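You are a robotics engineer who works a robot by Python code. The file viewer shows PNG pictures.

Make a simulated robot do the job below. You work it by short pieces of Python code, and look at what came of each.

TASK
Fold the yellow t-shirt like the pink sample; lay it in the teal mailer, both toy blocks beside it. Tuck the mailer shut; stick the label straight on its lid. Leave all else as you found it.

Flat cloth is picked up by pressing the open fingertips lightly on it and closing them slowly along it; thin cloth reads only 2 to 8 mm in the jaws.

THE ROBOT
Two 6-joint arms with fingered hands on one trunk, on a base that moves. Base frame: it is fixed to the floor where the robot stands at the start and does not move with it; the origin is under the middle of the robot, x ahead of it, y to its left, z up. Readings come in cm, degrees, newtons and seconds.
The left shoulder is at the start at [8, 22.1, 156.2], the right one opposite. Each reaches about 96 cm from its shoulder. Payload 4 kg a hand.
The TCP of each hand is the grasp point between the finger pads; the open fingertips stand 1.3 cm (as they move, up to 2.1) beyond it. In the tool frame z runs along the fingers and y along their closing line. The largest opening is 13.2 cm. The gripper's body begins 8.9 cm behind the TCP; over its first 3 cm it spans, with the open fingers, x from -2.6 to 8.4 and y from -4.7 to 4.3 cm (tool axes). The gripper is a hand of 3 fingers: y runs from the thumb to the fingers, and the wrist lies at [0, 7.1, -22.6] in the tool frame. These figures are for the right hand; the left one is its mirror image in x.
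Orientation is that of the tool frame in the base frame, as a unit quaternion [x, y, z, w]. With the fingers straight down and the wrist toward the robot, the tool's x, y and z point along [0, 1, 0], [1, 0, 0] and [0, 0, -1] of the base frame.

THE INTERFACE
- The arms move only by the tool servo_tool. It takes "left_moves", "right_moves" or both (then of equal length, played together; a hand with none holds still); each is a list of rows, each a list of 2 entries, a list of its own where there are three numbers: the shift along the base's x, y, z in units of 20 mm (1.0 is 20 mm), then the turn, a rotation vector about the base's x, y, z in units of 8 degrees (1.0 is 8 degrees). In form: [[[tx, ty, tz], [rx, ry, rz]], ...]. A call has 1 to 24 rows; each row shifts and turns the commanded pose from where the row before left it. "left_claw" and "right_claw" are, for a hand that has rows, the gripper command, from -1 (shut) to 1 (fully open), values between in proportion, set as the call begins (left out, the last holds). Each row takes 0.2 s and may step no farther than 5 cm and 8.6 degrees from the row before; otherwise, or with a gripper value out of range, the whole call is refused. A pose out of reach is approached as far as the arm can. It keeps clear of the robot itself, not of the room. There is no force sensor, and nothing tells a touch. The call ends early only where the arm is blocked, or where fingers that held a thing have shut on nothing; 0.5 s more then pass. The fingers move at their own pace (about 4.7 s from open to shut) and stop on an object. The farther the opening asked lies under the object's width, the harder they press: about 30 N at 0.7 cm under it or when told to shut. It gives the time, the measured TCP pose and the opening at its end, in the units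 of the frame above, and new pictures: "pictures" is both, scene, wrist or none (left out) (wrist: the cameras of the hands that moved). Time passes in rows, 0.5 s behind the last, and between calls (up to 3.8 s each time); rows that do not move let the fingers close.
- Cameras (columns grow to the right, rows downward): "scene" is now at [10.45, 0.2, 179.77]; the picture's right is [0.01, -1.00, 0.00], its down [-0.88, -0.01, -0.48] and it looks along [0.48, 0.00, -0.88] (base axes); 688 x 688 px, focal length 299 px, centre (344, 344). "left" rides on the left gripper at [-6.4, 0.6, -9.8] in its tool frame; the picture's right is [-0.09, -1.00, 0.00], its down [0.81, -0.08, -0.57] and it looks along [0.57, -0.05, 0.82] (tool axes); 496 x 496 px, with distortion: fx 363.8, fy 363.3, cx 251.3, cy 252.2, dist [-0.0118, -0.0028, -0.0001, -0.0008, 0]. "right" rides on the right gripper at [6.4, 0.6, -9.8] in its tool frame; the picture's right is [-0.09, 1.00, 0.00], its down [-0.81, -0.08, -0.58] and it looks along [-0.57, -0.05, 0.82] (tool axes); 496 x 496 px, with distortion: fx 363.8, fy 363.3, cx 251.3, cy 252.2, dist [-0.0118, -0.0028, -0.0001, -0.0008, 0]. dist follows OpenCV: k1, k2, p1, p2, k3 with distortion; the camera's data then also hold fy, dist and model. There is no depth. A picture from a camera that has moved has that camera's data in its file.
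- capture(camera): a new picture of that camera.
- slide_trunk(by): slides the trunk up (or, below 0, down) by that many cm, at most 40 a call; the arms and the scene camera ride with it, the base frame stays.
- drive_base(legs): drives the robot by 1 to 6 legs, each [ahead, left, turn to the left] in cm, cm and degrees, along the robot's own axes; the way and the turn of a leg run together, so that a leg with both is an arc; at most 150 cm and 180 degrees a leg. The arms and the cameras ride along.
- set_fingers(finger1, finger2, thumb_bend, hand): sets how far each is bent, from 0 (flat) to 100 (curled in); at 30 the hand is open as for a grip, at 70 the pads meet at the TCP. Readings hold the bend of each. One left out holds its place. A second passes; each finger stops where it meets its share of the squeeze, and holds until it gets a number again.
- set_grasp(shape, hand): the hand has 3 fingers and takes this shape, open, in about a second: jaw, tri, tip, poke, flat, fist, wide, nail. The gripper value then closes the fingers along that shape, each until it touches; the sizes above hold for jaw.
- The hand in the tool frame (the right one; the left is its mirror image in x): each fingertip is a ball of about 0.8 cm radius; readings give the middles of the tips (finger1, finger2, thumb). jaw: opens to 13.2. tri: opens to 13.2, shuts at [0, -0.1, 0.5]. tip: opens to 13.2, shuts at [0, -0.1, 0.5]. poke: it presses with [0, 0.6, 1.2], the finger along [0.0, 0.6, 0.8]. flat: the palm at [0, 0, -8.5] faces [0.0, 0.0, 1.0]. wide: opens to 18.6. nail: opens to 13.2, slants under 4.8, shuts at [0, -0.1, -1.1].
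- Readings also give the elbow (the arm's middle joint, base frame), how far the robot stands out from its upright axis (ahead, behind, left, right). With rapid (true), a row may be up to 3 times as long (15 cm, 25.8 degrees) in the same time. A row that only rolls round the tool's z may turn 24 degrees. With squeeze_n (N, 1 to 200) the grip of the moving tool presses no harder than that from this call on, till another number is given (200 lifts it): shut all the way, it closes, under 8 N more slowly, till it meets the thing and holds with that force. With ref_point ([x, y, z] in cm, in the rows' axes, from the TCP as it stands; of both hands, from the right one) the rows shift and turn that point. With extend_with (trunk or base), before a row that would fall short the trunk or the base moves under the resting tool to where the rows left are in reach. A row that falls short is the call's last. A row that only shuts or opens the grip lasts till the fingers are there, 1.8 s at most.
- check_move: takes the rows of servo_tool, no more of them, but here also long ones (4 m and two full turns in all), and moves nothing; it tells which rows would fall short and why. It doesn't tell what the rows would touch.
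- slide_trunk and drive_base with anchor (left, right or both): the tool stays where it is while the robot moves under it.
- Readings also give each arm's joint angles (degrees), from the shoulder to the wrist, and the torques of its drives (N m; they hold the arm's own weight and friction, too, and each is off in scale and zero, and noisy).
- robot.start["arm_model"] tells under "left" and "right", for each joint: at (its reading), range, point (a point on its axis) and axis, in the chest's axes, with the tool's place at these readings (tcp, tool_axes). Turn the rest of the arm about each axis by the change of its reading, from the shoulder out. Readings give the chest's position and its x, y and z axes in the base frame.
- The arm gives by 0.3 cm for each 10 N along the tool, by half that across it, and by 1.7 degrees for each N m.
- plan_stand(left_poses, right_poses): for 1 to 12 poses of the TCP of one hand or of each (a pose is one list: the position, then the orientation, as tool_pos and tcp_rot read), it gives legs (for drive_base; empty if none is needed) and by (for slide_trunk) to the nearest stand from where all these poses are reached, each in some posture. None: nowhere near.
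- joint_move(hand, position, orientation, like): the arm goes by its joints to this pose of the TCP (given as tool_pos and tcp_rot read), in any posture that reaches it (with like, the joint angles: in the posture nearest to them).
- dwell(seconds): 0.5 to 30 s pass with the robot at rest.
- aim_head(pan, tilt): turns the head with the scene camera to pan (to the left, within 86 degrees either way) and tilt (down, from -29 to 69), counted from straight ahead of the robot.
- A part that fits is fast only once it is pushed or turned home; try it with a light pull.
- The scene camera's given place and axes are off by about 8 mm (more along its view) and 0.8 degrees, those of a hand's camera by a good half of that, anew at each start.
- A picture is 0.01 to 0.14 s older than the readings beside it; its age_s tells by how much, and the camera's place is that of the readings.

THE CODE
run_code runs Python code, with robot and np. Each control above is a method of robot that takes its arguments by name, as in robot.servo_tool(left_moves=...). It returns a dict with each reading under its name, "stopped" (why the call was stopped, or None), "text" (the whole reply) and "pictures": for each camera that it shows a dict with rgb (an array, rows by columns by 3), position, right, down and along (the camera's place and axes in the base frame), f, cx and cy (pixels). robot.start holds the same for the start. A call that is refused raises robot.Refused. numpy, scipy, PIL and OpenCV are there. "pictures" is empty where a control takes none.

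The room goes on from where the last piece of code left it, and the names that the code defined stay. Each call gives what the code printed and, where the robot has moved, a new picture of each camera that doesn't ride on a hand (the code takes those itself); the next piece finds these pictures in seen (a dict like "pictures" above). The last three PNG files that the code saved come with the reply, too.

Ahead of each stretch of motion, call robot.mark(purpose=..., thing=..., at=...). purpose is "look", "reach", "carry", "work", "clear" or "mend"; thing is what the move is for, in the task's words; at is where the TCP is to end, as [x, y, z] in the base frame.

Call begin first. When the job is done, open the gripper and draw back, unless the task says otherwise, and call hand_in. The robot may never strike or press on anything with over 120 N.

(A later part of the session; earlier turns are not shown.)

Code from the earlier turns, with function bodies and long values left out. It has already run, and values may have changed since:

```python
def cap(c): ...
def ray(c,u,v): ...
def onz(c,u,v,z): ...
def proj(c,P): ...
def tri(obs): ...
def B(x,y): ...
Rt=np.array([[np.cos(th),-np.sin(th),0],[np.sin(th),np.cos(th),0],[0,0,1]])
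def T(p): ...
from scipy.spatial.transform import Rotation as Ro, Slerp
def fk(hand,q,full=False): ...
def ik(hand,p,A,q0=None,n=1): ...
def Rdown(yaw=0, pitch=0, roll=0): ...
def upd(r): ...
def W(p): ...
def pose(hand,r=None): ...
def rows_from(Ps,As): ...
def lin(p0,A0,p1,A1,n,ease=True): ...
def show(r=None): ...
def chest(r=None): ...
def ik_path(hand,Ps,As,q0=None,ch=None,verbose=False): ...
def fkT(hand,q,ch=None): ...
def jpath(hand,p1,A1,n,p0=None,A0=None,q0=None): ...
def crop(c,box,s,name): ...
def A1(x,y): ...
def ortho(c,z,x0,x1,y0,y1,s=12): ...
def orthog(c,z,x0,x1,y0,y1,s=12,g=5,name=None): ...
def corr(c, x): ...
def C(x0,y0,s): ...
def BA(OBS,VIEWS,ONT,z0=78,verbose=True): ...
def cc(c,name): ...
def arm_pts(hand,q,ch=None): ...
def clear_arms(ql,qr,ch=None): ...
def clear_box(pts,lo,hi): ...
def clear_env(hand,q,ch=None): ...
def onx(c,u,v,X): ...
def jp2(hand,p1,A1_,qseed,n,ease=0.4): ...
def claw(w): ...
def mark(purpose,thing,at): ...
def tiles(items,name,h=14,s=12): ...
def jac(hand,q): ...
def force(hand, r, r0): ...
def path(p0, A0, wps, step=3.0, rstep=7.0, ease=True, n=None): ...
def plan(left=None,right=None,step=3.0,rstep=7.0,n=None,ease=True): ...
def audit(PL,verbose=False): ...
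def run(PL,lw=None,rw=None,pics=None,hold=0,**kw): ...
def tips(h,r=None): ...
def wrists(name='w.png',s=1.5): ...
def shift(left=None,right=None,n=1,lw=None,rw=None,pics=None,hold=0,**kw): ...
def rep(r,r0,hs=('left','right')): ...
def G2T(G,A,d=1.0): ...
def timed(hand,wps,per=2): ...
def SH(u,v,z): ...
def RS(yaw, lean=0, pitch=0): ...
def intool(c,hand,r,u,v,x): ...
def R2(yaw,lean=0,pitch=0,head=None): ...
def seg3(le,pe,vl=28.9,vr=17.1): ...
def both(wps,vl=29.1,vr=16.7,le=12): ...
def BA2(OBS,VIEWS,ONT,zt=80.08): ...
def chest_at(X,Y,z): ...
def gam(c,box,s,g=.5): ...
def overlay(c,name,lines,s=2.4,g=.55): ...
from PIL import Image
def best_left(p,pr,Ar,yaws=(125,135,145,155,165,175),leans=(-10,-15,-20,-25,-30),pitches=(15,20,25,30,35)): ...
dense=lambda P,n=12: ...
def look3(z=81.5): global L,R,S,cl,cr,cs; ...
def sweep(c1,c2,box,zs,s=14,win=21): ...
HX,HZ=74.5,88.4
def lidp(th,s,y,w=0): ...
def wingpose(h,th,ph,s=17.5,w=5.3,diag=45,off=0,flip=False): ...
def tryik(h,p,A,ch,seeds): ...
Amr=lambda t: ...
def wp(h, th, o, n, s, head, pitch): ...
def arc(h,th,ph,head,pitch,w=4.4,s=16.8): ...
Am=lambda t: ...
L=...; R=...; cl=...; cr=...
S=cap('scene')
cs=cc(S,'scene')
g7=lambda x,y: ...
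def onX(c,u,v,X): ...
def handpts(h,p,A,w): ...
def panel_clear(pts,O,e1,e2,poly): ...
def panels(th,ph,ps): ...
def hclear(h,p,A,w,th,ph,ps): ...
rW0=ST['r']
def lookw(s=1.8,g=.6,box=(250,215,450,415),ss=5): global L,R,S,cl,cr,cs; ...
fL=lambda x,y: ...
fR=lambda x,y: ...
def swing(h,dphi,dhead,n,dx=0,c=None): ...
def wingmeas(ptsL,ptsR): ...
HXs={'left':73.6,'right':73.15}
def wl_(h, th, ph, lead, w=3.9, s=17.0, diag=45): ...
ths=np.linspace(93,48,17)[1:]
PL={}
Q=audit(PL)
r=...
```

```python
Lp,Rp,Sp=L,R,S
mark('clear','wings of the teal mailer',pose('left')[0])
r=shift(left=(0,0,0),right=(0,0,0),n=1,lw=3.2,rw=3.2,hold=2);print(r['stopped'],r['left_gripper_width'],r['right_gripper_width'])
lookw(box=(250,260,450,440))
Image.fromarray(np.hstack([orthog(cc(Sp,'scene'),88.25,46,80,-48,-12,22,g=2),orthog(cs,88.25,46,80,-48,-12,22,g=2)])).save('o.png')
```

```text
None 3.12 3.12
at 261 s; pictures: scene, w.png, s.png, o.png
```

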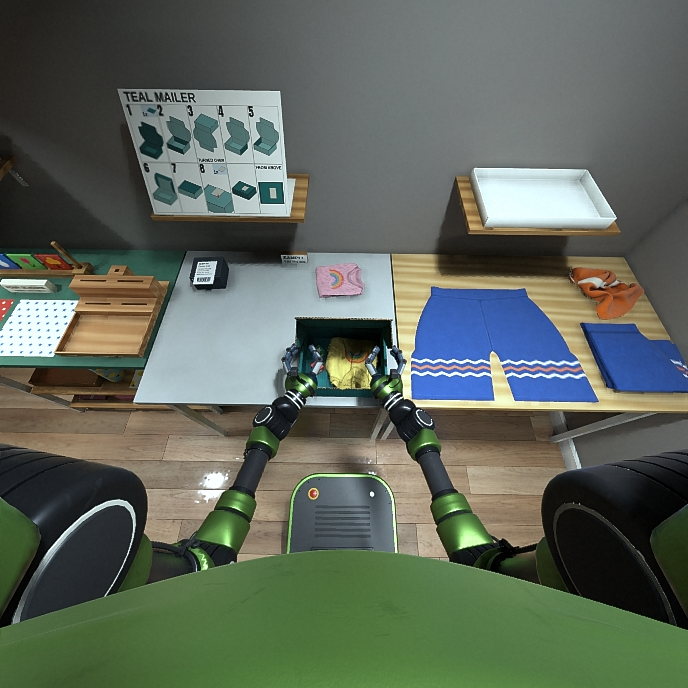

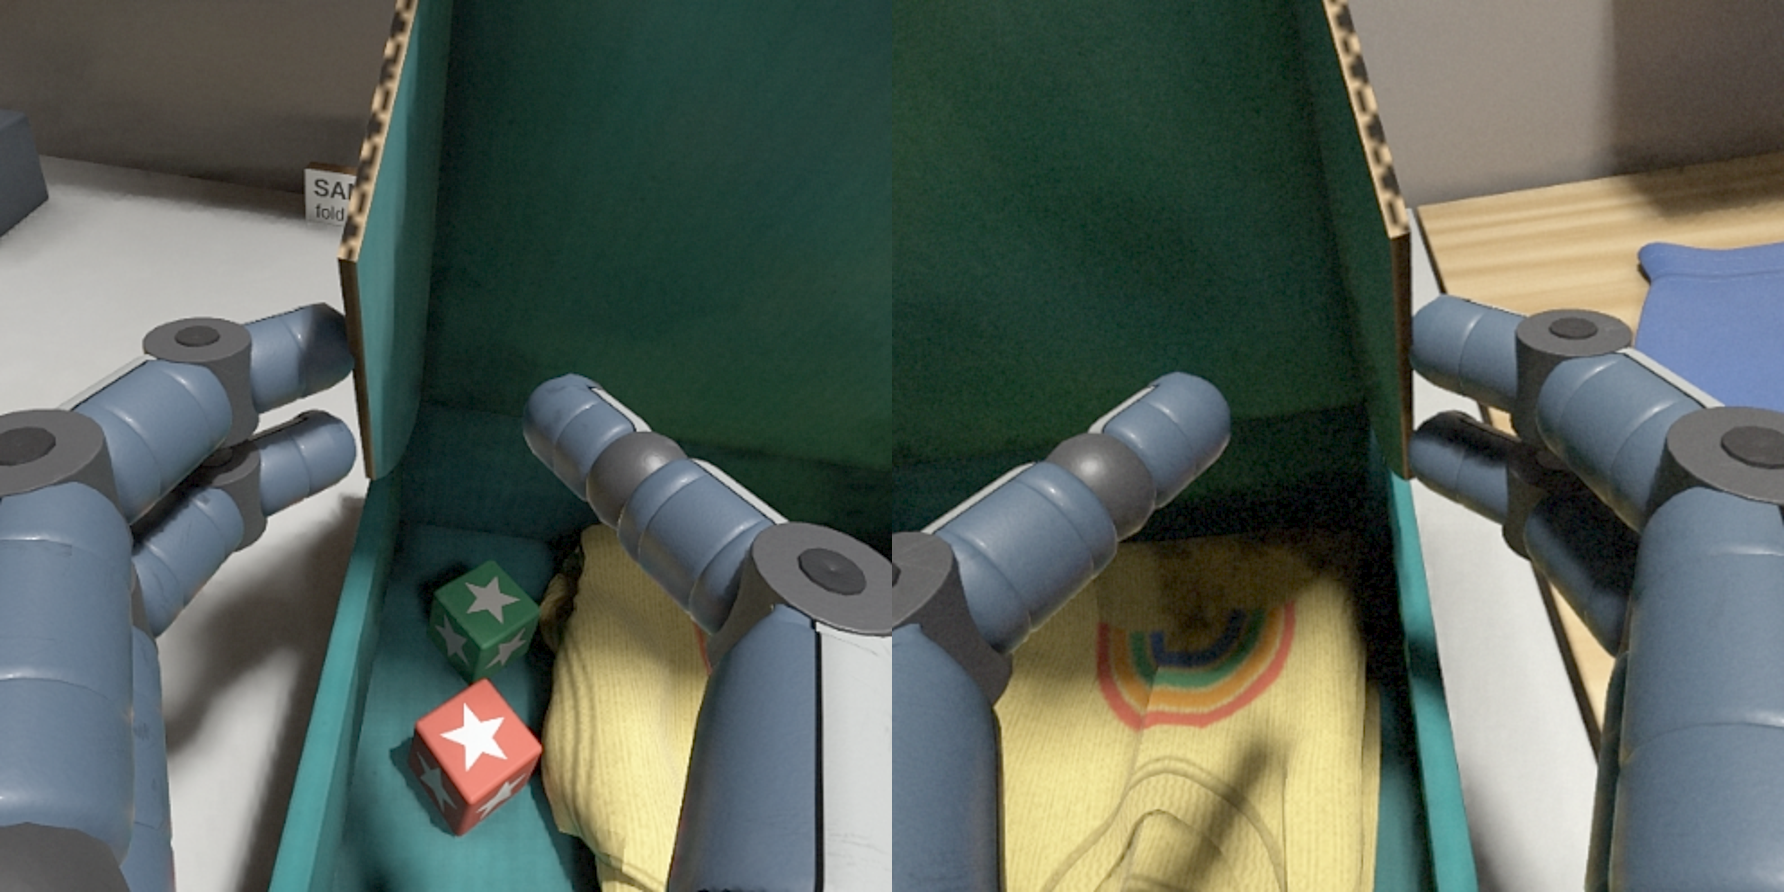

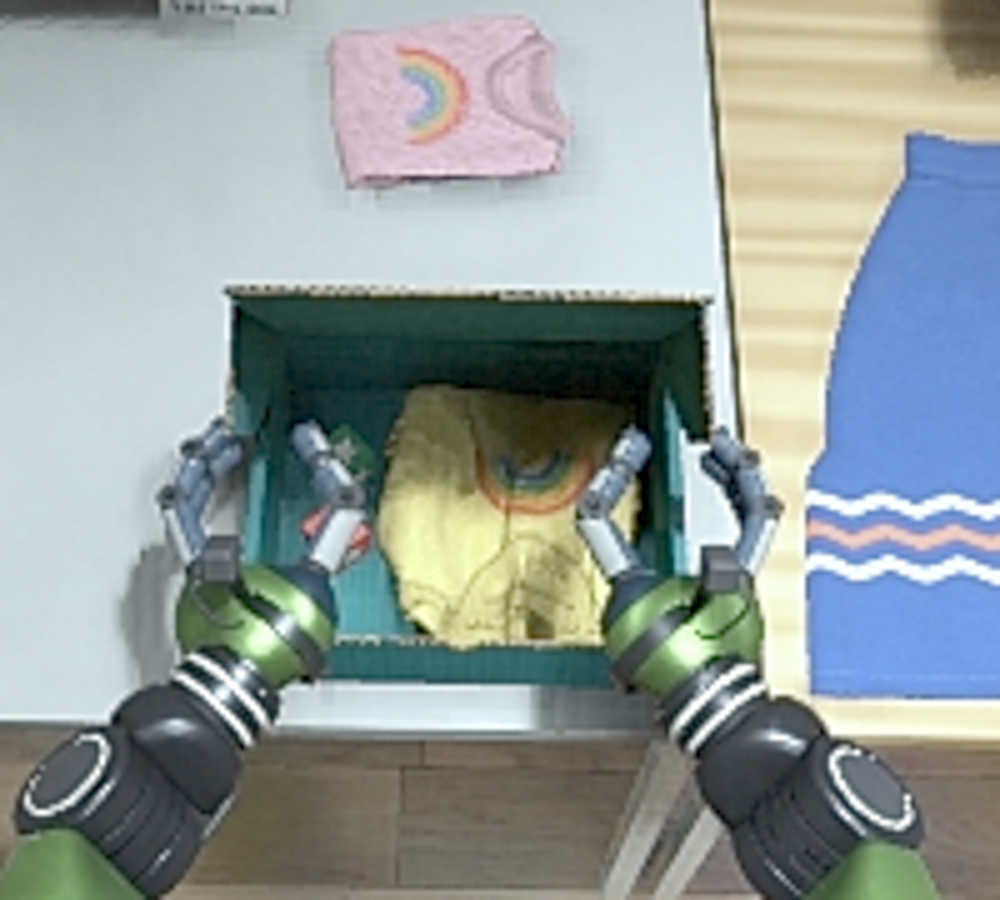

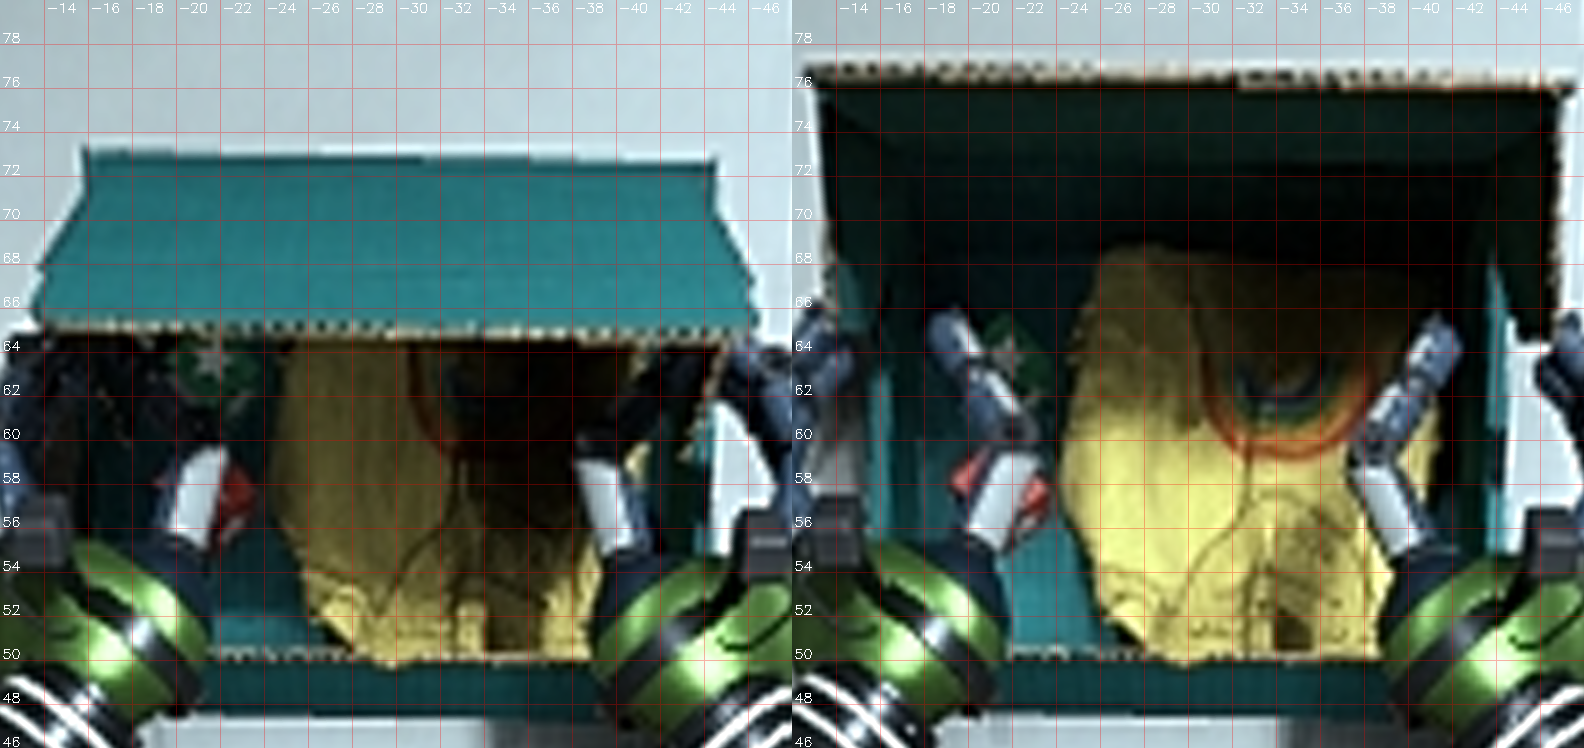

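```python
def on_cyl(c,u,v,H,rad):
    o,d=ray(c,u,v);o=T(o);d=Rt.T@d
    oo=o[[0,2]]-H;dd=d[[0,2]];a=dd@dd;b=2*oo@dd;cq=oo@oo-rad**2;D=b*b-4*a*cq
    ts=[t for t in ((-b-np.sqrt(D))/2/a,(-b+np.sqrt(D))/2/a) if t>0];P=o+d*ts[0]
    return P,np.degrees(np.arctan2(P[2]-H[1],H[0]-P[0]))
f=C(250,260,5)
print('prev',on_cyl(cc(Sp,'scene'),*f(470,437),np.array([72.85,88.4]),29.8))
print('now',on_cyl(cs,*f(470,294),np.array([72.85,88.4]),29.8))
rad=np.hypot(18.7,7.4);a0=np.degrees(np.arctan2(7.4,18.7))
for c,uv,H in ((cl,fL(349,259),73.2),(cr,fR(1400,236),72.6),(cc(Lp,'left'),fL(505,602),73.2),(cc(Rp,'right'),fR(1265,624),72.6)):
    P,a=on_cyl(c,*uv,np.array([H,88.4]),rad);print(P,'theta',a+a0)
print(tips('left'),tips('right'))
print('wall L',[T(onz(cl,*fL(*uv),88.25)) for uv in ((305,885),(270,885),(368,600),(345,600))])
print('wall R',[T(onz(cr,*fR(*uv),88.25)) for uv in ((1440,885),(1477,885),(1404,620),(1432,620))])
Image.fromarray(np.hstack([gam(L,(160,130,280,330),6,.45),gam(R,(216,130,336,330),6,.45)])).save('w.png')
```

```text
prev (array([ 53.06, -30.24, 110.68]), np.float64(48.39909729821577))
now (array([ 59.09, -30.25, 114.83]), np.float64(62.49518051028037))
[ 58.31 -15.96 101.92] theta 63.83257936129549
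[ 57.83 -44.26 102.05] theta 64.3489960273865
[ 55.47 -18.91  97.89] theta 49.7532103709491
[ 54.89 -41.68  97.93] theta 49.85974749194973
[[ 59.41 -15.45  99.57]
 [ 59.1  -15.48  97.22]
 [ 59.41 -20.35  98.65]] [[ 58.95 -45.12  99.65]
 [ 58.76 -44.93  97.26]
 [ 59.12 -40.1   98.69]]
wall L [array([ 53.88, -16.11,  88.25]), array([ 53.8 , -15.3 ,  88.25]), array([ 62.14, -16.35,  88.25]), array([ 62.02, -15.61,  88.25])]
wall R [array([ 54.18, -43.54,  88.25]), array([ 54.1 , -44.37,  88.25]), array([ 61.45, -43.59,  88.25]), array([ 61.32, -44.45,  88.25])]
at 261 s; pictures: w.png
```

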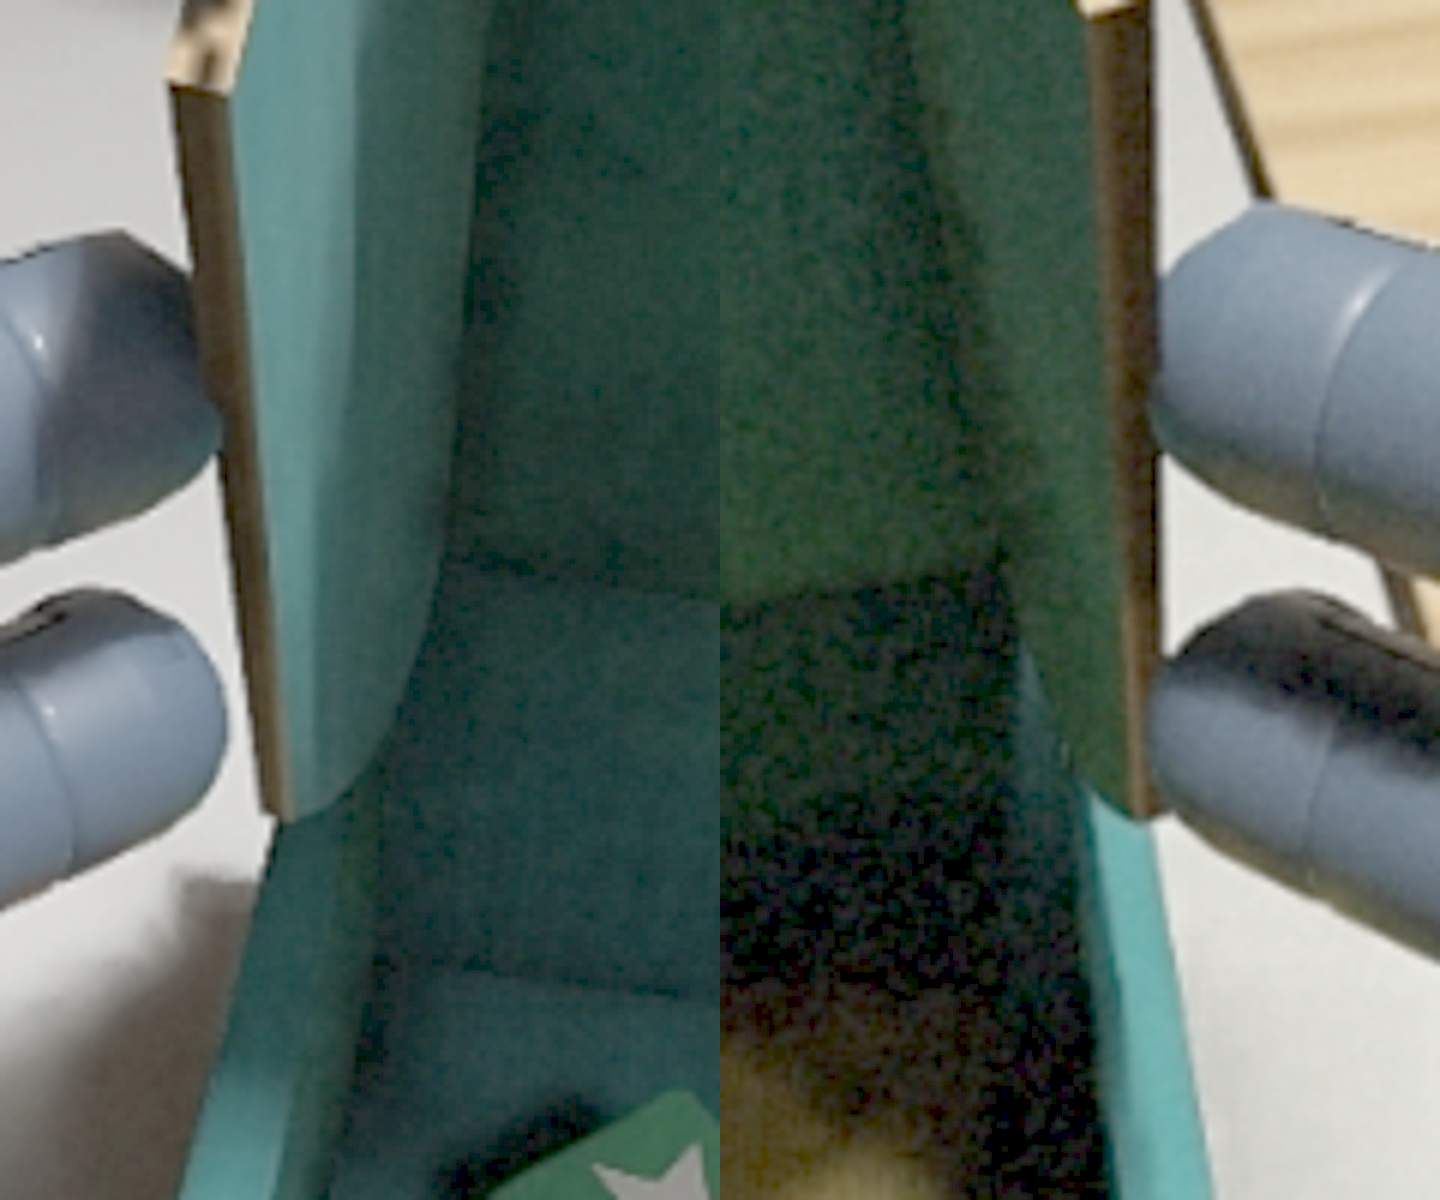

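```python
HXs={'left':73.2,'right':72.65};YC={'left':-16.8,'right':-43.4}
def wq(h,th,ph,head,pitch,w=4.0,s=16.8): return arc(h,th,ph,head,pitch,w=w,s=s)
PLa={}
for h in ('left','right'):
    p0,A0=pose(h);sg=1 if h=='left' else -1
    PLa[h]=timed(h,[(p0+[.3,sg*.8,.2],A0),wq(h,63.5,88,0,80)],[1,4])
for p,A in zip(*PLa['left']): print(p.round(1),hclear('left',p,A,3.1,63.5,83.5,0))
ths=np.linspace(63.5,28,11)
for h in ('left',):
    for t in ths[::2]:
        p,A=wq(h,t,np.interp(t,[28,58,63.5],[97,98,88]),0,np.interp(t,[28,63.5],[94,80]));print(round(t),p.round(1),hclear(h,p,A,.6,t,96,0))
```

```text
[ 58.9 -17.9  98.6] {'wL': (-0.5, 3.3, 7.6), 'box': 8.1}
[ 59.2 -17.1  98.8] {'wL': (0.4, 2.5, 7.2), 'box': 8.4}
[ 59.6 -16.9  99.2] {'wL': (0.5, 2.2, 6.6), 'box': 8.8}
[ 60.2 -16.8  99.8] {'wL': (0.6, 2.0, 5.9), 'box': 9.4}
[ 60.9 -16.7 100.7] {'wL': (0.8, 1.9, 5.2), 'box': 10.2}
[ 61.7 -16.7 101.7] {'lid': (3.0, 3.0, 9.0), 'wL': (1.0, 1.7, 4.6), 'box': 11.3}
64 [ 61.7 -16.7 101.7] {'lid': (2.5, 3.1, 9.0), 'wL': (0.6, -0.4, 4.7), 'box': 11.3}
56 [ 60.2 -17.4 100.3] {'lid': (2.2, 3.0, 8.5), 'wL': (-0.1, 0.3, 4.7), 'box': 9.6}
49 [ 58.8 -17.3  98.6] {'lid': (2.1, 3.0, 8.0), 'wL': (-0.1, 0.3, 4.8), 'box': 8.0}
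42 [ 57.6 -17.3  96.8] {'lid': (2.1, 3.0, 7.5), 'wL': (-0.1, 0.2, 4.9), 'box': 6.4}
35 [ 56.7 -17.3  94.8] {'lid': (2.0, 3.0, 7.0), 'wL': (-0.0, 0.2, 5.0), 'tuck': (4.7, 5.3, 3.2), 'box': 4.5}
28 [ 56.1 -17.3  92.8] {'lid': (2.0, 3.0, 6.5), 'wL': (-0.0, 0.2, 5.2), 'tuck': (4.7, 5.1, 2.3), 'box': 2.4}
at 261 s; pictures: none, as the robot has not moved
```

```python
mark('work','wings of the teal mailer',PLa['left'][0][-1])
Q=audit(PLa)
r=run(PLa);print(r['stopped'])
if not r['stopped']:
    r=shift(left=(0,0,0),right=(0,0,0),n=1,lw=0,rw=0,hold=1,squeeze_n=8);print(r['stopped'],r['left_gripper_width'],r['right_gripper_width'])
    print(r['left_fingertips'],r['right_fingertips'])
ths=np.r_[62.5,np.linspace(60,28,11)]
PL={}
for h in ('left','right'):
    p0,A0=pose(h);W_=[wq(h,t,np.interp(t,[28,60,62.5],[97,98,94]),0,np.interp(t,[28,63.5],[94,80])) for t in ths]
    PL[h]=([p0]+[w[0] for w in W_],[A0]+[w[1] for w in W_])
Q=audit(PL);print(Q['left'].round()[::4])
rc=robot.check_move(left_moves=rows_from(*PL['left']),right_moves=rows_from(*PL['right']));print(rc['text'][:200])
lookw(box=(250,260,450,440))
```

```text
left n 5 ikerr 0.0 qend [ -3. -17.   0.  92.  98. -37.  -9.] maxdq 7.0 env {'lid': 10.5, 'wingL': 10.5, 'wingLlow': 12.2, 'wingR': 27.2, 'wallL': 8.3, 'wallR': 22.8, 'wallF': 8.1, 'wallB': 16.2, 'shelf': 33.1}
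right n 5 ikerr 0.0 qend [ -4. -18.   0.  92.  98. -37.  -9.] maxdq 7.0 env {'lid': 11.1, 'wingL': 27.7, 'wingLlow': 28.3, 'wingR': 11.1, 'wallL': 23.2, 'wallR': 8.3, 'wallF': 8.3, 'wallB': 16.5, 'shelf': 41.8}
arms 14.7
None
None 0.0 0.0
[[-1.22, 0.51, 0.45], [1.18, 0.44, 0.47], [0.05, -0.37, 0.42]] [[1.2, 0.53, 0.5], [-1.17, 0.6, 0.55], [0.05, -0.38, 0.31]]
left n 12 ikerr 0.0 qend [ -6. -11.   0.  57. 138. -56. -64.] maxdq 6.0 env {'lid': 10.5, 'wingL': 10.5, 'wingLlow': 12.2, 'wingR': 27.0, 'wallL': 2.1, 'wallR': 21.4, 'wallF': 2.0, 'wallB': 16.4, 'shelf': 33.1}
right n 12 ikerr 0.0 qend [ -7. -11.   0.  57. 139. -56. -64.] maxdq 6.0 env {'lid': 11.0, 'wingL': 27.4, 'wingLlow': 28.0, 'wingR': 11.0, 'wallL': 21.7, 'wallR': 2.2, 'wallF': 2.2, 'wallB': 16.7, 'shelf': 41.8}
arms 15.9
[[ -3. -17.   0.  92.  98. -37.  -9.]
 [ -5. -18.   0.  86. 112. -38. -27.]
 [ -6. -16.   0.  74. 128. -45. -47.]
 [ -6. -11.   0.  57. 138. -56. -64.]]
every row is in reach
left fingertips at the last pose, as now bent (base frame): [[58.2, 9.2, 93.9], [58.4, 9.1, 91.5], [58.6, 8.3, 92.7]]
right fingertips at the last pose, as now bent (base frame):
at 266 s; pictures: scene, w.png, s.png
```

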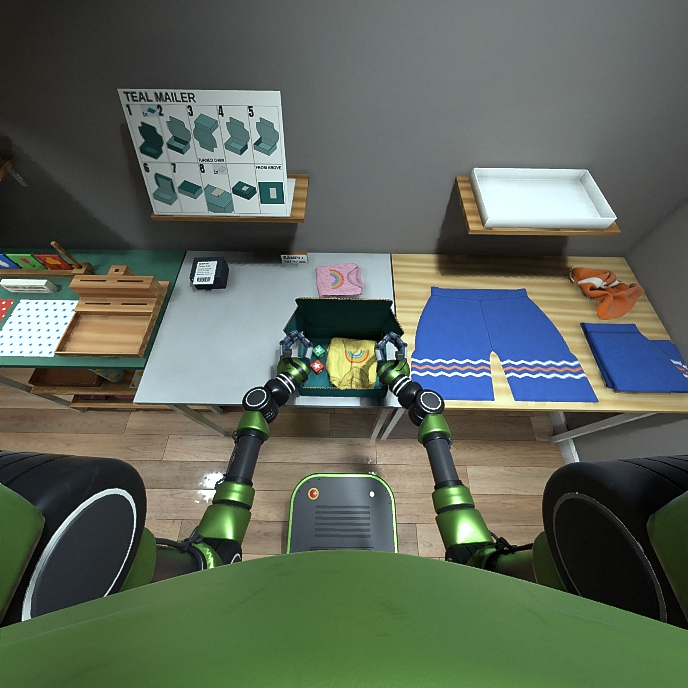

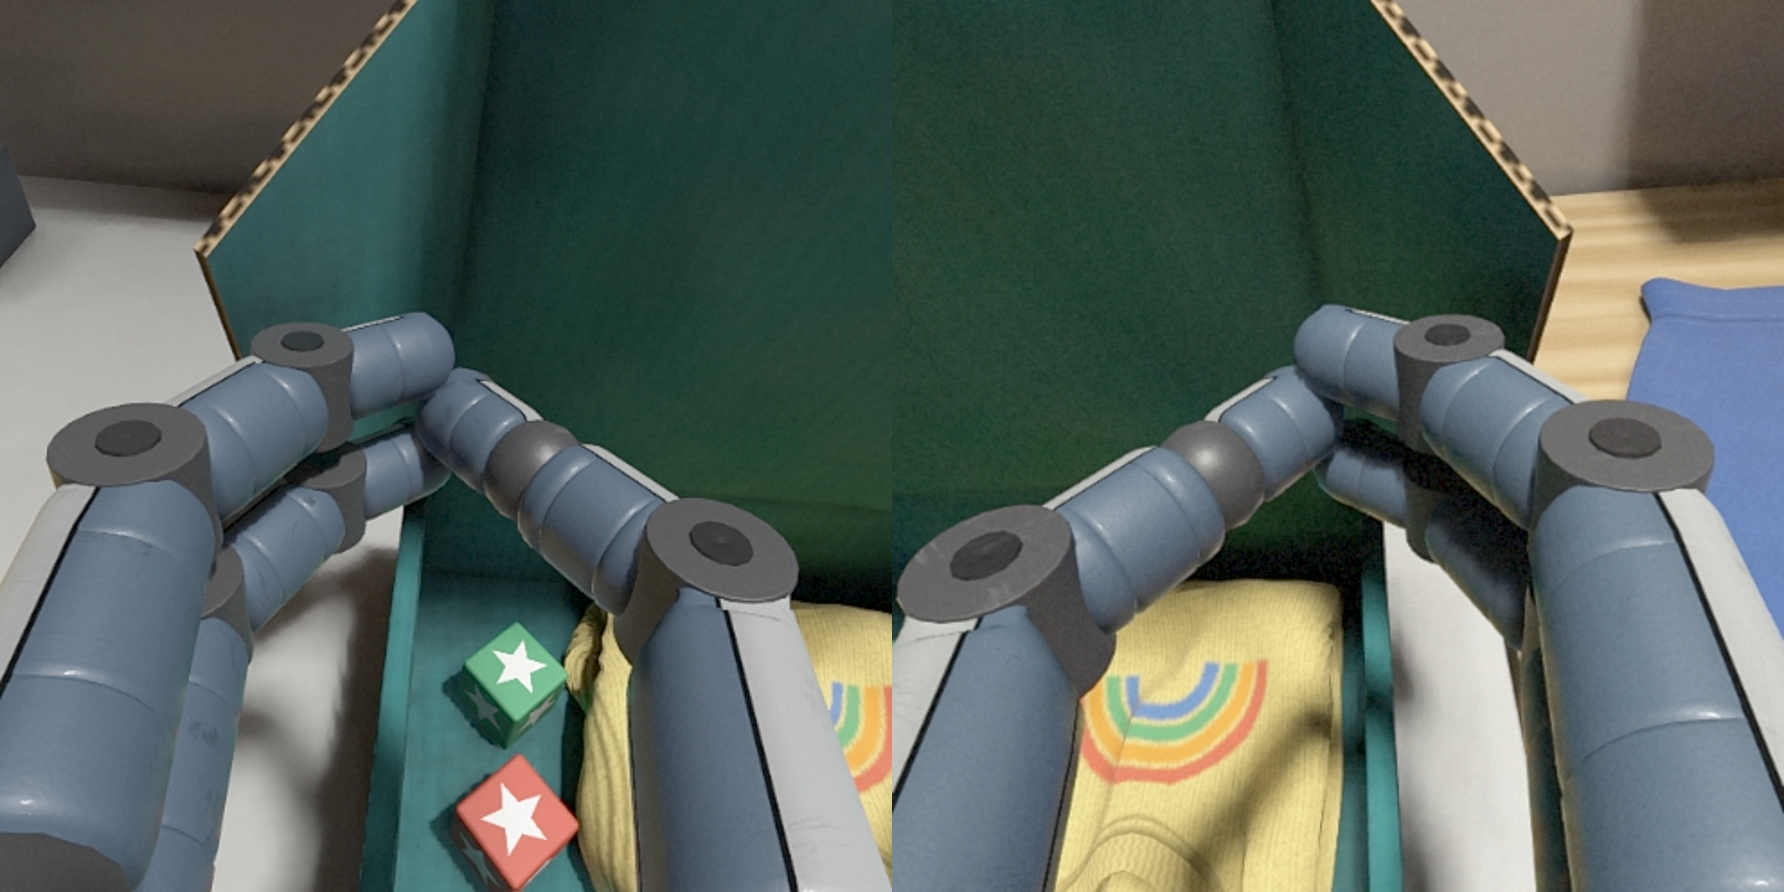

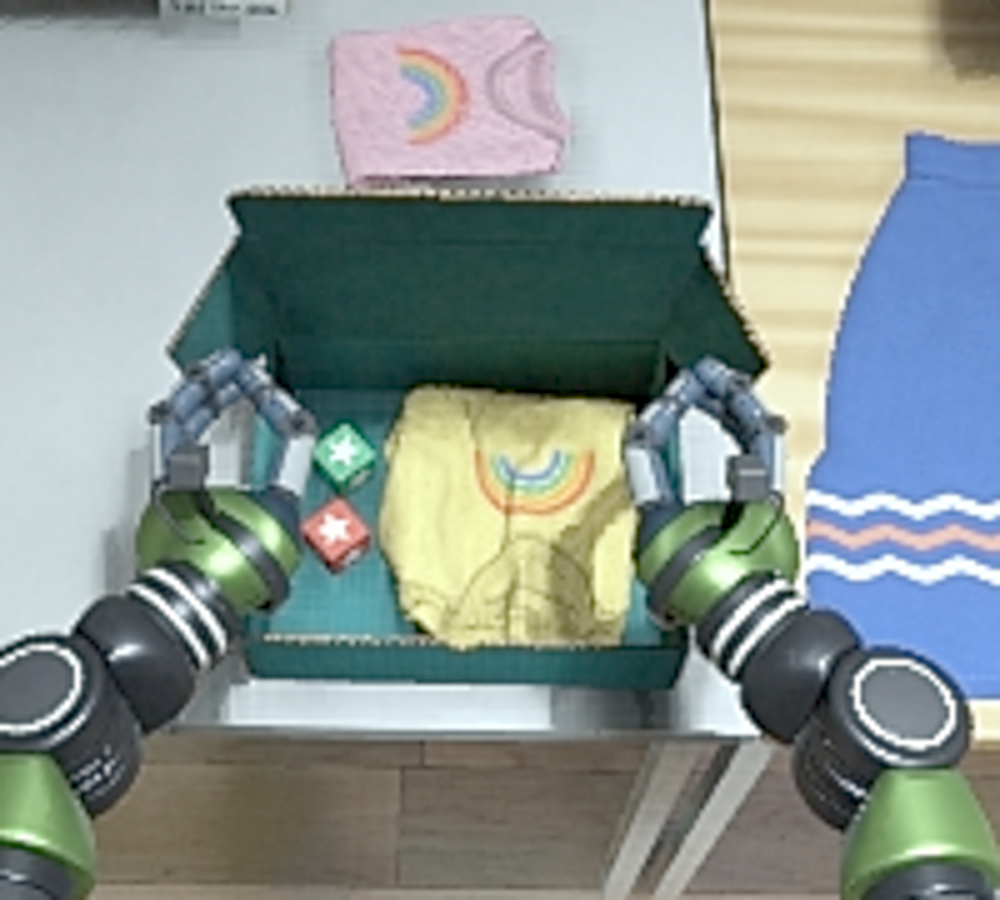

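```python
print('lid',on_cyl(cs,*f(470,194),np.array([72.9,88.4]),29.8))
for c,uv,sp,h in ((cl,fL(203,250),f(171,352),'left'),(cr,fR(1565,233),f(770,364),'right')):
    P,e=tri([(c,*uv),(cs,*sp)]);P=T(P);print(h,P,e)
    sg=1 if h=='left' else -1
    from scipy.optimize import least_squares
    def m(x):
        t,ph=np.radians(x);u=np.array([-np.cos(t),0,np.sin(t)]);n=np.array([-np.sin(t),0,-np.cos(t)])
        return np.array([HXs[h],YC[h],HZ])+u*18.7+7.4*(n*np.sin(ph)+np.array([0,sg*np.cos(ph),0]))
    s=least_squares(lambda x:proj(c,np.array([W(m(x))]))[0]-np.array(uv),[75,55]);print(s.x,m(s.x))
show()
```

```text
lid (array([ 63.85, -30.2 , 116.79]), np.float64(72.33024111569846))
left [ 61.32 -12.96 105.14] [0.24454146434877, 0.24454146434879007]
[73.38 53.35] [ 62.16 -12.38 104.62]
right [ 60.75 -47.25 105.18] [0.04842203954365362, 0.048422039543654455]
[74.07 55.47] [ 61.65 -47.6  104.71]
t 265.5 base [  7.06 -30.27] 25.1 chest z 155.18
left [ 61.7  -16.6  101.69] z [ 0.99  0.   -0.17] y [-0.  1. -0.] w 0.0 q [-3.5, -17.5, 0.0, 92.2, 98.3, -36.8, -9.2]
right [ 61.16 -43.55 101.68] z [ 0.98 -0.   -0.18] y [-0. -1.  0.] w 0.0 q [-4.1, -18.2, 0.0, 92.9, 97.5, -36.4, -8.7]
at 266 s; pictures: none, as the robot has not moved
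```

```python
PLa={h:timed(h,[wq(h,73.5,61,-8,74,w=11.5,s=15.8),wq(h,73.5,55,-16,66,w=9.3,s=16.8),wq(h,73.5,55,-18,64,w=4.1)],[4,3,5]) for h in ('left','right')}
for i,(p,A) in enumerate(zip(*PLa['left'])):
    w=min(4.4,max(0,(i+1.5)*.56));print(i,p.round(1),round(w,1),hclear('left',p,A,w,73.5,54,0))
print(hclear('right',PLa['right'][0][-1],PLa['right'][1][-1],4.4,74,55.5,0))
Q=audit(PLa);print(Q['left'].round()[::3])
```

```text
0 [ 61.7 -16.6 101.7] 0.8 {'wL': (1.1, 3.9, 8.7), 'box': 11.3}
1 [ 60.3 -14.5 101.2] 1.4 {'wL': (0.8, 3.4, 9.5), 'box': 11.1}
2 [ 59.4 -12.8 100.9] 2.0 {'wL': (1.8, 3.1, 10.2), 'box': 11.4}
3 [ 58.8 -11.6 100.8] 2.5 {'wL': (3.0, 3.3, 10.7), 'box': 11.8}
4 [ 58.6 -11.2 100.8] 3.1 {'wL': (3.5, 3.5, 10.9), 'box': 11.8}
5 [ 59.  -11.2 101.2] 3.6 {'wL': (3.3, 3.3, 10.4), 'box': 12.1}
6 [ 59.9 -11.3 101.9] 4.2 {'wL': (2.9, 2.7, 9.5), 'box': 12.8}
7 [ 60.7 -11.4 102.5] 4.4 {'wL': (2.6, 2.1, 8.7), 'box': 13.3}
8 [ 61.5 -11.6 102.9] 4.4 {'wL': (2.5, 1.8, 8.0), 'box': 13.6}
9 [ 62.3 -12.  103.2] 4.4 {'wL': (2.2, 1.6, 7.2), 'box': 13.9}
10 [ 63.1 -12.7 103.5] 4.4 {'wL': (1.8, 1.6, 6.4), 'box': 14.2}
11 [ 63.9 -13.4 103.7] 4.4 {'wL': (1.6, 1.8, 5.6), 'box': 14.1}
12 [ 64.8 -14.3 103.8] 4.4 {'lid': (4.2, 3.3, 8.6), 'wL': (1.4, 2.0, 4.7), 'box': 14.0}
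{'lid': (4.5, 3.5, 8.9), 'wR': (1.6, 2.0, 5.0), 'box': 14.0}
left n 12 ikerr 0.0 qend [ 12.  -7.   0.  97.  70. -74.  23.] maxdq 8.0 env {'lid': 7.8, 'wingL': 7.4, 'wingLlow': 10.9, 'wingR': 27.2, 'wallL': 11.1, 'wallR': 25.7, 'wallF': 11.2, 'wallB': 16.2, 'shelf': 29.5}
right n 12 ikerr 0.0 qend [ 11.  -7.   0.  97.  69. -74.  23.] maxdq 8.0 env {'lid': 8.2, 'wingL': 27.7, 'wingLlow': 28.4, 'wingR': 7.9, 'wallL': 25.9, 'wallR': 11.1, 'wallF': 11.3, 'wallB': 16.5, 'shelf': 40.5}
arms 17.3
[[ -3. -17.   0.  92.  98. -37.  -9.]
 [ 14. -19.   0.  95.  85. -60.  -1.]
 [ 18. -15.   0.  98.  75. -72.  12.]
 [ 17. -10.   0.  98.  71. -76.  19.]
 [ 12.  -7.   0.  97.  70. -74.  23.]]
at 266 s; pictures: none, as the robot has not moved
```

```python
mark('mend','wings of the teal mailer',PLa['left'][0][-1])
r=run(PLa,lw=4.4,rw=4.4);print(r['stopped'],r['left_gripper_width'],r['right_gripper_width'])
lookw(box=(250,260,450,440))
```

```text
None 4.48 4.36
at 269 s; pictures: scene, w.png, s.png
```

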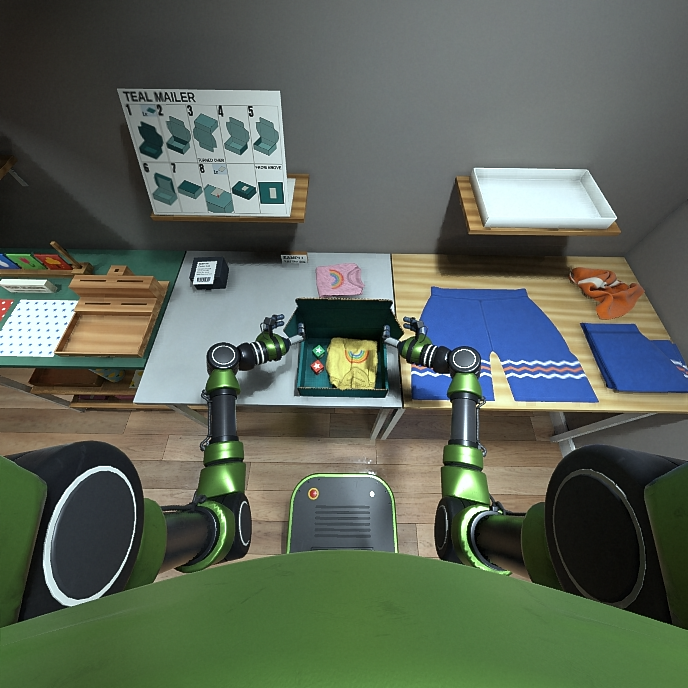

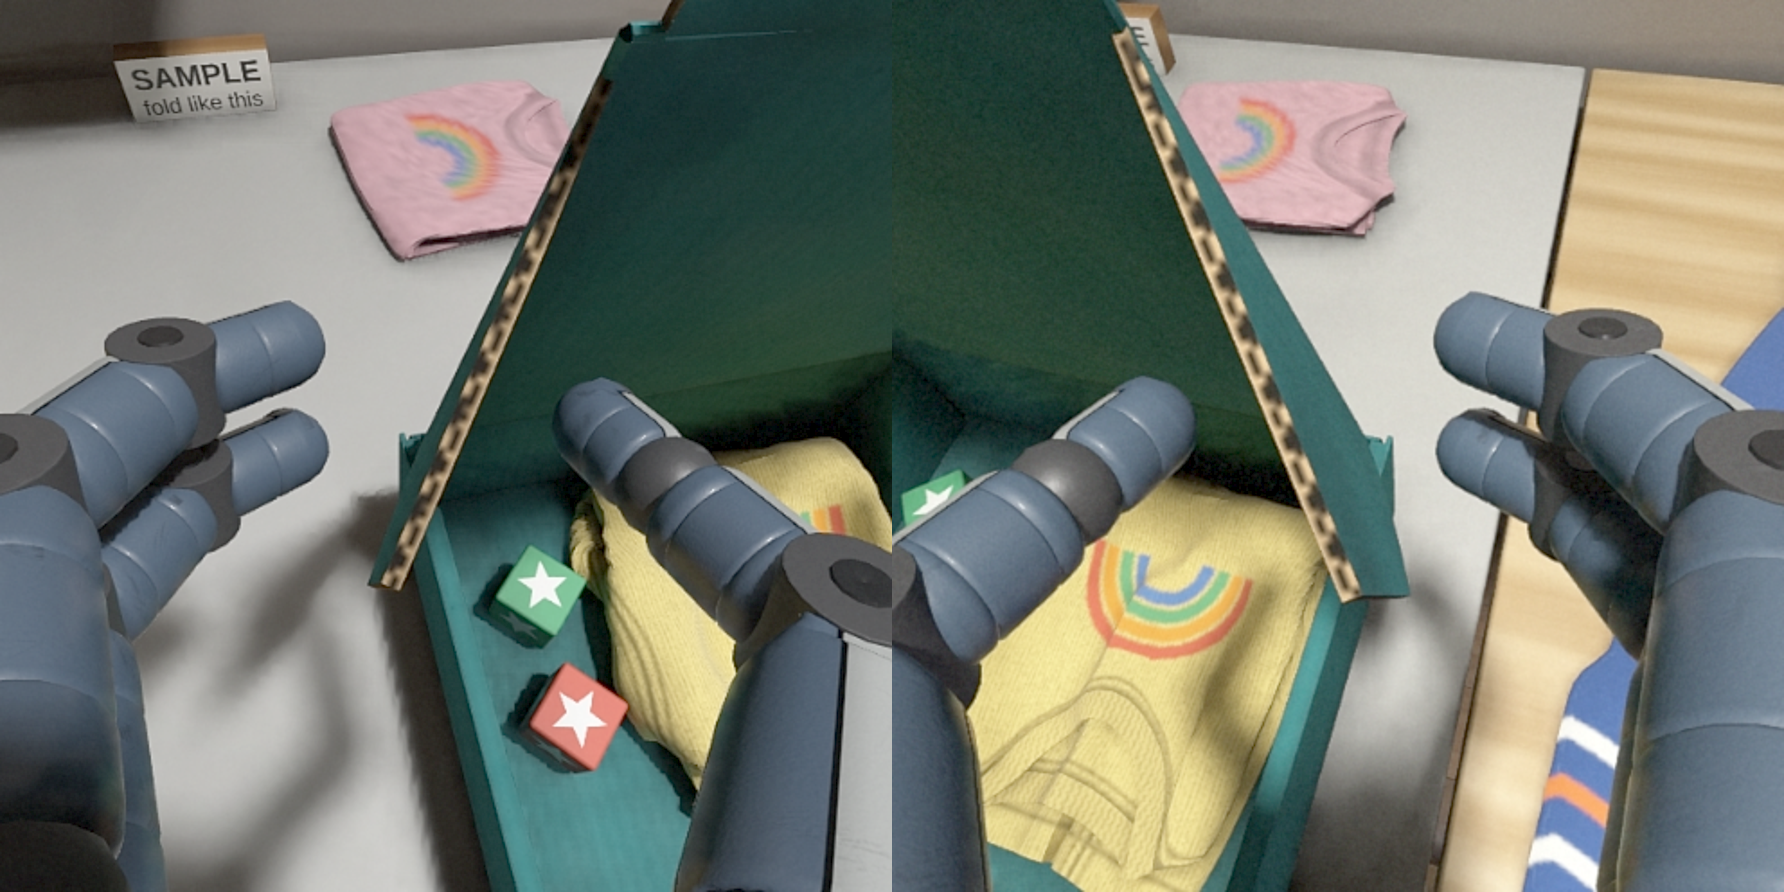

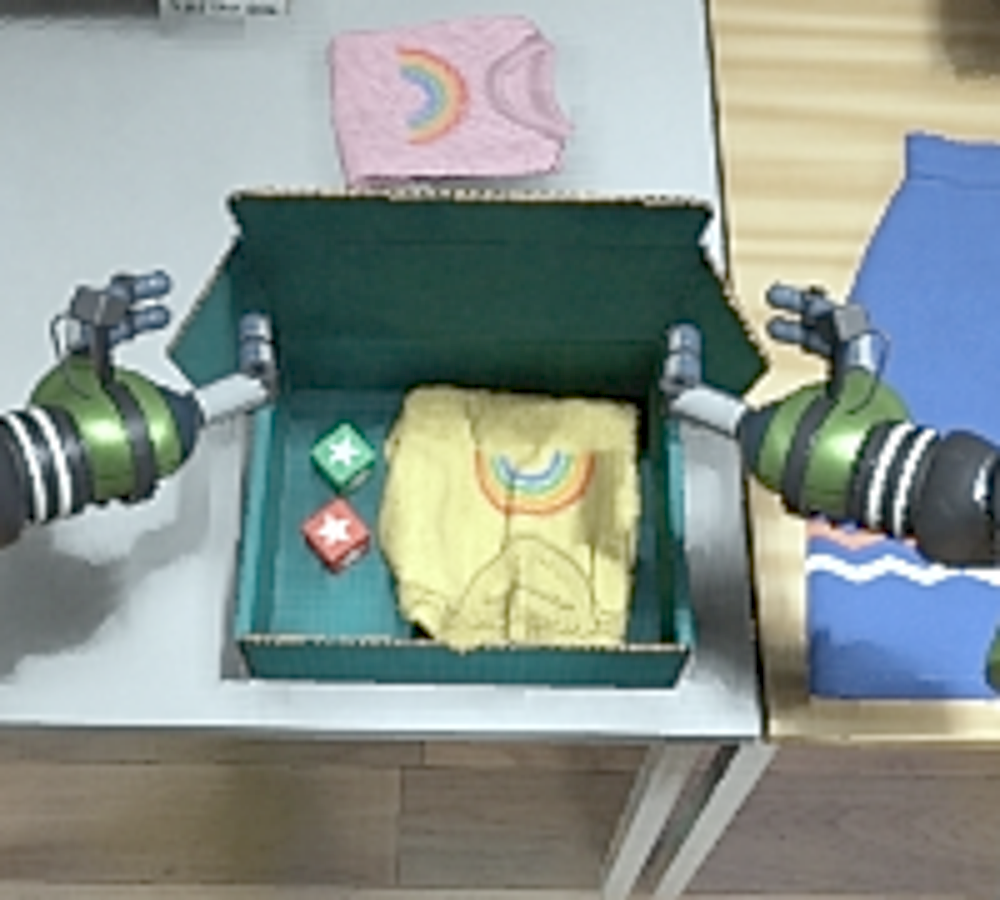

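```python
mark('work','wings of the teal mailer',wq('left',28,97,0,94)[0])
r=shift(left=(0,0,0),right=(0,0,0),n=1,lw=0,rw=0,hold=2,squeeze_n=8);print(r['stopped'],r['left_gripper_width'],r['right_gripper_width'])
print(r['left_fingertips'],r['right_fingertips'])
gap=[np.mean([t[1] for t in r[h+'_fingertips'][:2]])-r[h+'_fingertips'][2][1] for h in ('left','right')];print(gap)
keys=[(74,64,-12,64,.1),(74.5,74,-6,64,.3),(75,84,0,64,.5),(75,93,4,64,.7),(74,100,6,65,.9),(70,102,6,67,1)]+[(t,np.interp(t,[28,70],[98,102]),np.interp(t,[28,70],[0,6]),np.interp(t,[28,70],[94,67]),1) for t in np.linspace(66,28,12)]
PL={}
for h in ('left','right'):
    p0,A0=pose(h);W_=[(wq(h,*k[:4],w=4.05)[0]+[k[4],0,0],wq(h,*k[:4])[1]) for k in keys]
    PL[h]=([p0]+[w[0] for w in W_],[A0]+[w[1] for w in W_])
Q=audit(PL);print(Q['left'].round()[::4])
rc=robot.check_move(left_moves=rows_from(*PL['left']),right_moves=rows_from(*PL['right']));print(rc['text'][:60])
if min(gap)>1.3 and rc['text'].startswith('every row'):
    r=run(PL);print(r['stopped']);show();print(PL['left'][0][-1],PL['right'][0][-1])
    print(r['left_fingertips'],r['right_fingertips'])
lookw(box=(250,260,450,440),g=.5)
```

```text
None 0.32 0.0
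[[-1.22, 0.41, 0.25], [1.21, 0.84, 0.53], [0.01, -1.09, 0.43]] [[1.17, 0.37, 0.55], [-1.22, 0.98, 0.52], [-0.07, -1.0, 0.39]]
[np.float64(1.715), np.float64(1.675)]
left n 18 ikerr 0.0 qend [ -6.  -9.   0.  55. 138. -56. -64.] maxdq 11.0 env {'lid': 7.0, 'wingL': 7.0, 'wingLlow': 10.5, 'wingR': 23.7, 'wallL': 2.0, 'wallR': 21.3, 'wallF': 2.0, 'wallB': 15.7, 'shelf': 29.1}
right n 18 ikerr 0.0 qend [ -7. -10.   0.  56. 139. -56. -64.] maxdq 12.0 env {'lid': 7.5, 'wingL': 24.2, 'wingLlow': 26.3, 'wingR': 7.5, 'wallL': 21.6, 'wallR': 2.0, 'wallF': 2.0, 'wallB': 16.1, 'shelf': 38.2}
arms 13.9
[[ 12.  -7.   0.  97.  69. -74.  24.]
 [ -6. -13.   0. 102.  57. -37.  44.]
 [ -9. -17.   0.  97.  79. -27.  18.]
 [ -9. -18.   0.  86. 114. -31. -25.]
 [ -7. -14.   0.  68. 133. -46. -53.]]
every row is in reach
left fingertips at the last pose, as n
None
t 275.7 base [  7.06 -30.27] 25.1 chest z 155.18
left [ 56.98 -17.26  92.59] z [ 1.   -0.    0.07] y [ 0.  1. -0.] w 0.32 q [-6.2, -9.7, 0.0, 55.8, 138.0, -55.9, -63.5]
right [ 56.42 -42.91  92.61] z [ 1.   -0.    0.07] y [-0. -1.  0.] w 0.04 q [-7.1, -10.4, 0.0, 56.6, 138.7, -55.3, -64.0]
[ 57.03 -17.36  92.71] [ 56.48 -42.84  92.71]
[[-1.2, 0.85, 0.39], [1.19, 0.63, 0.41], [-0.06, -0.97, 0.26]] [[1.2, 0.67, 0.67], [-1.16, 0.64, 0.57], [0.0, -0.96, 0.29]]
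at 276 s; pictures: scene, w.png, s.png
```

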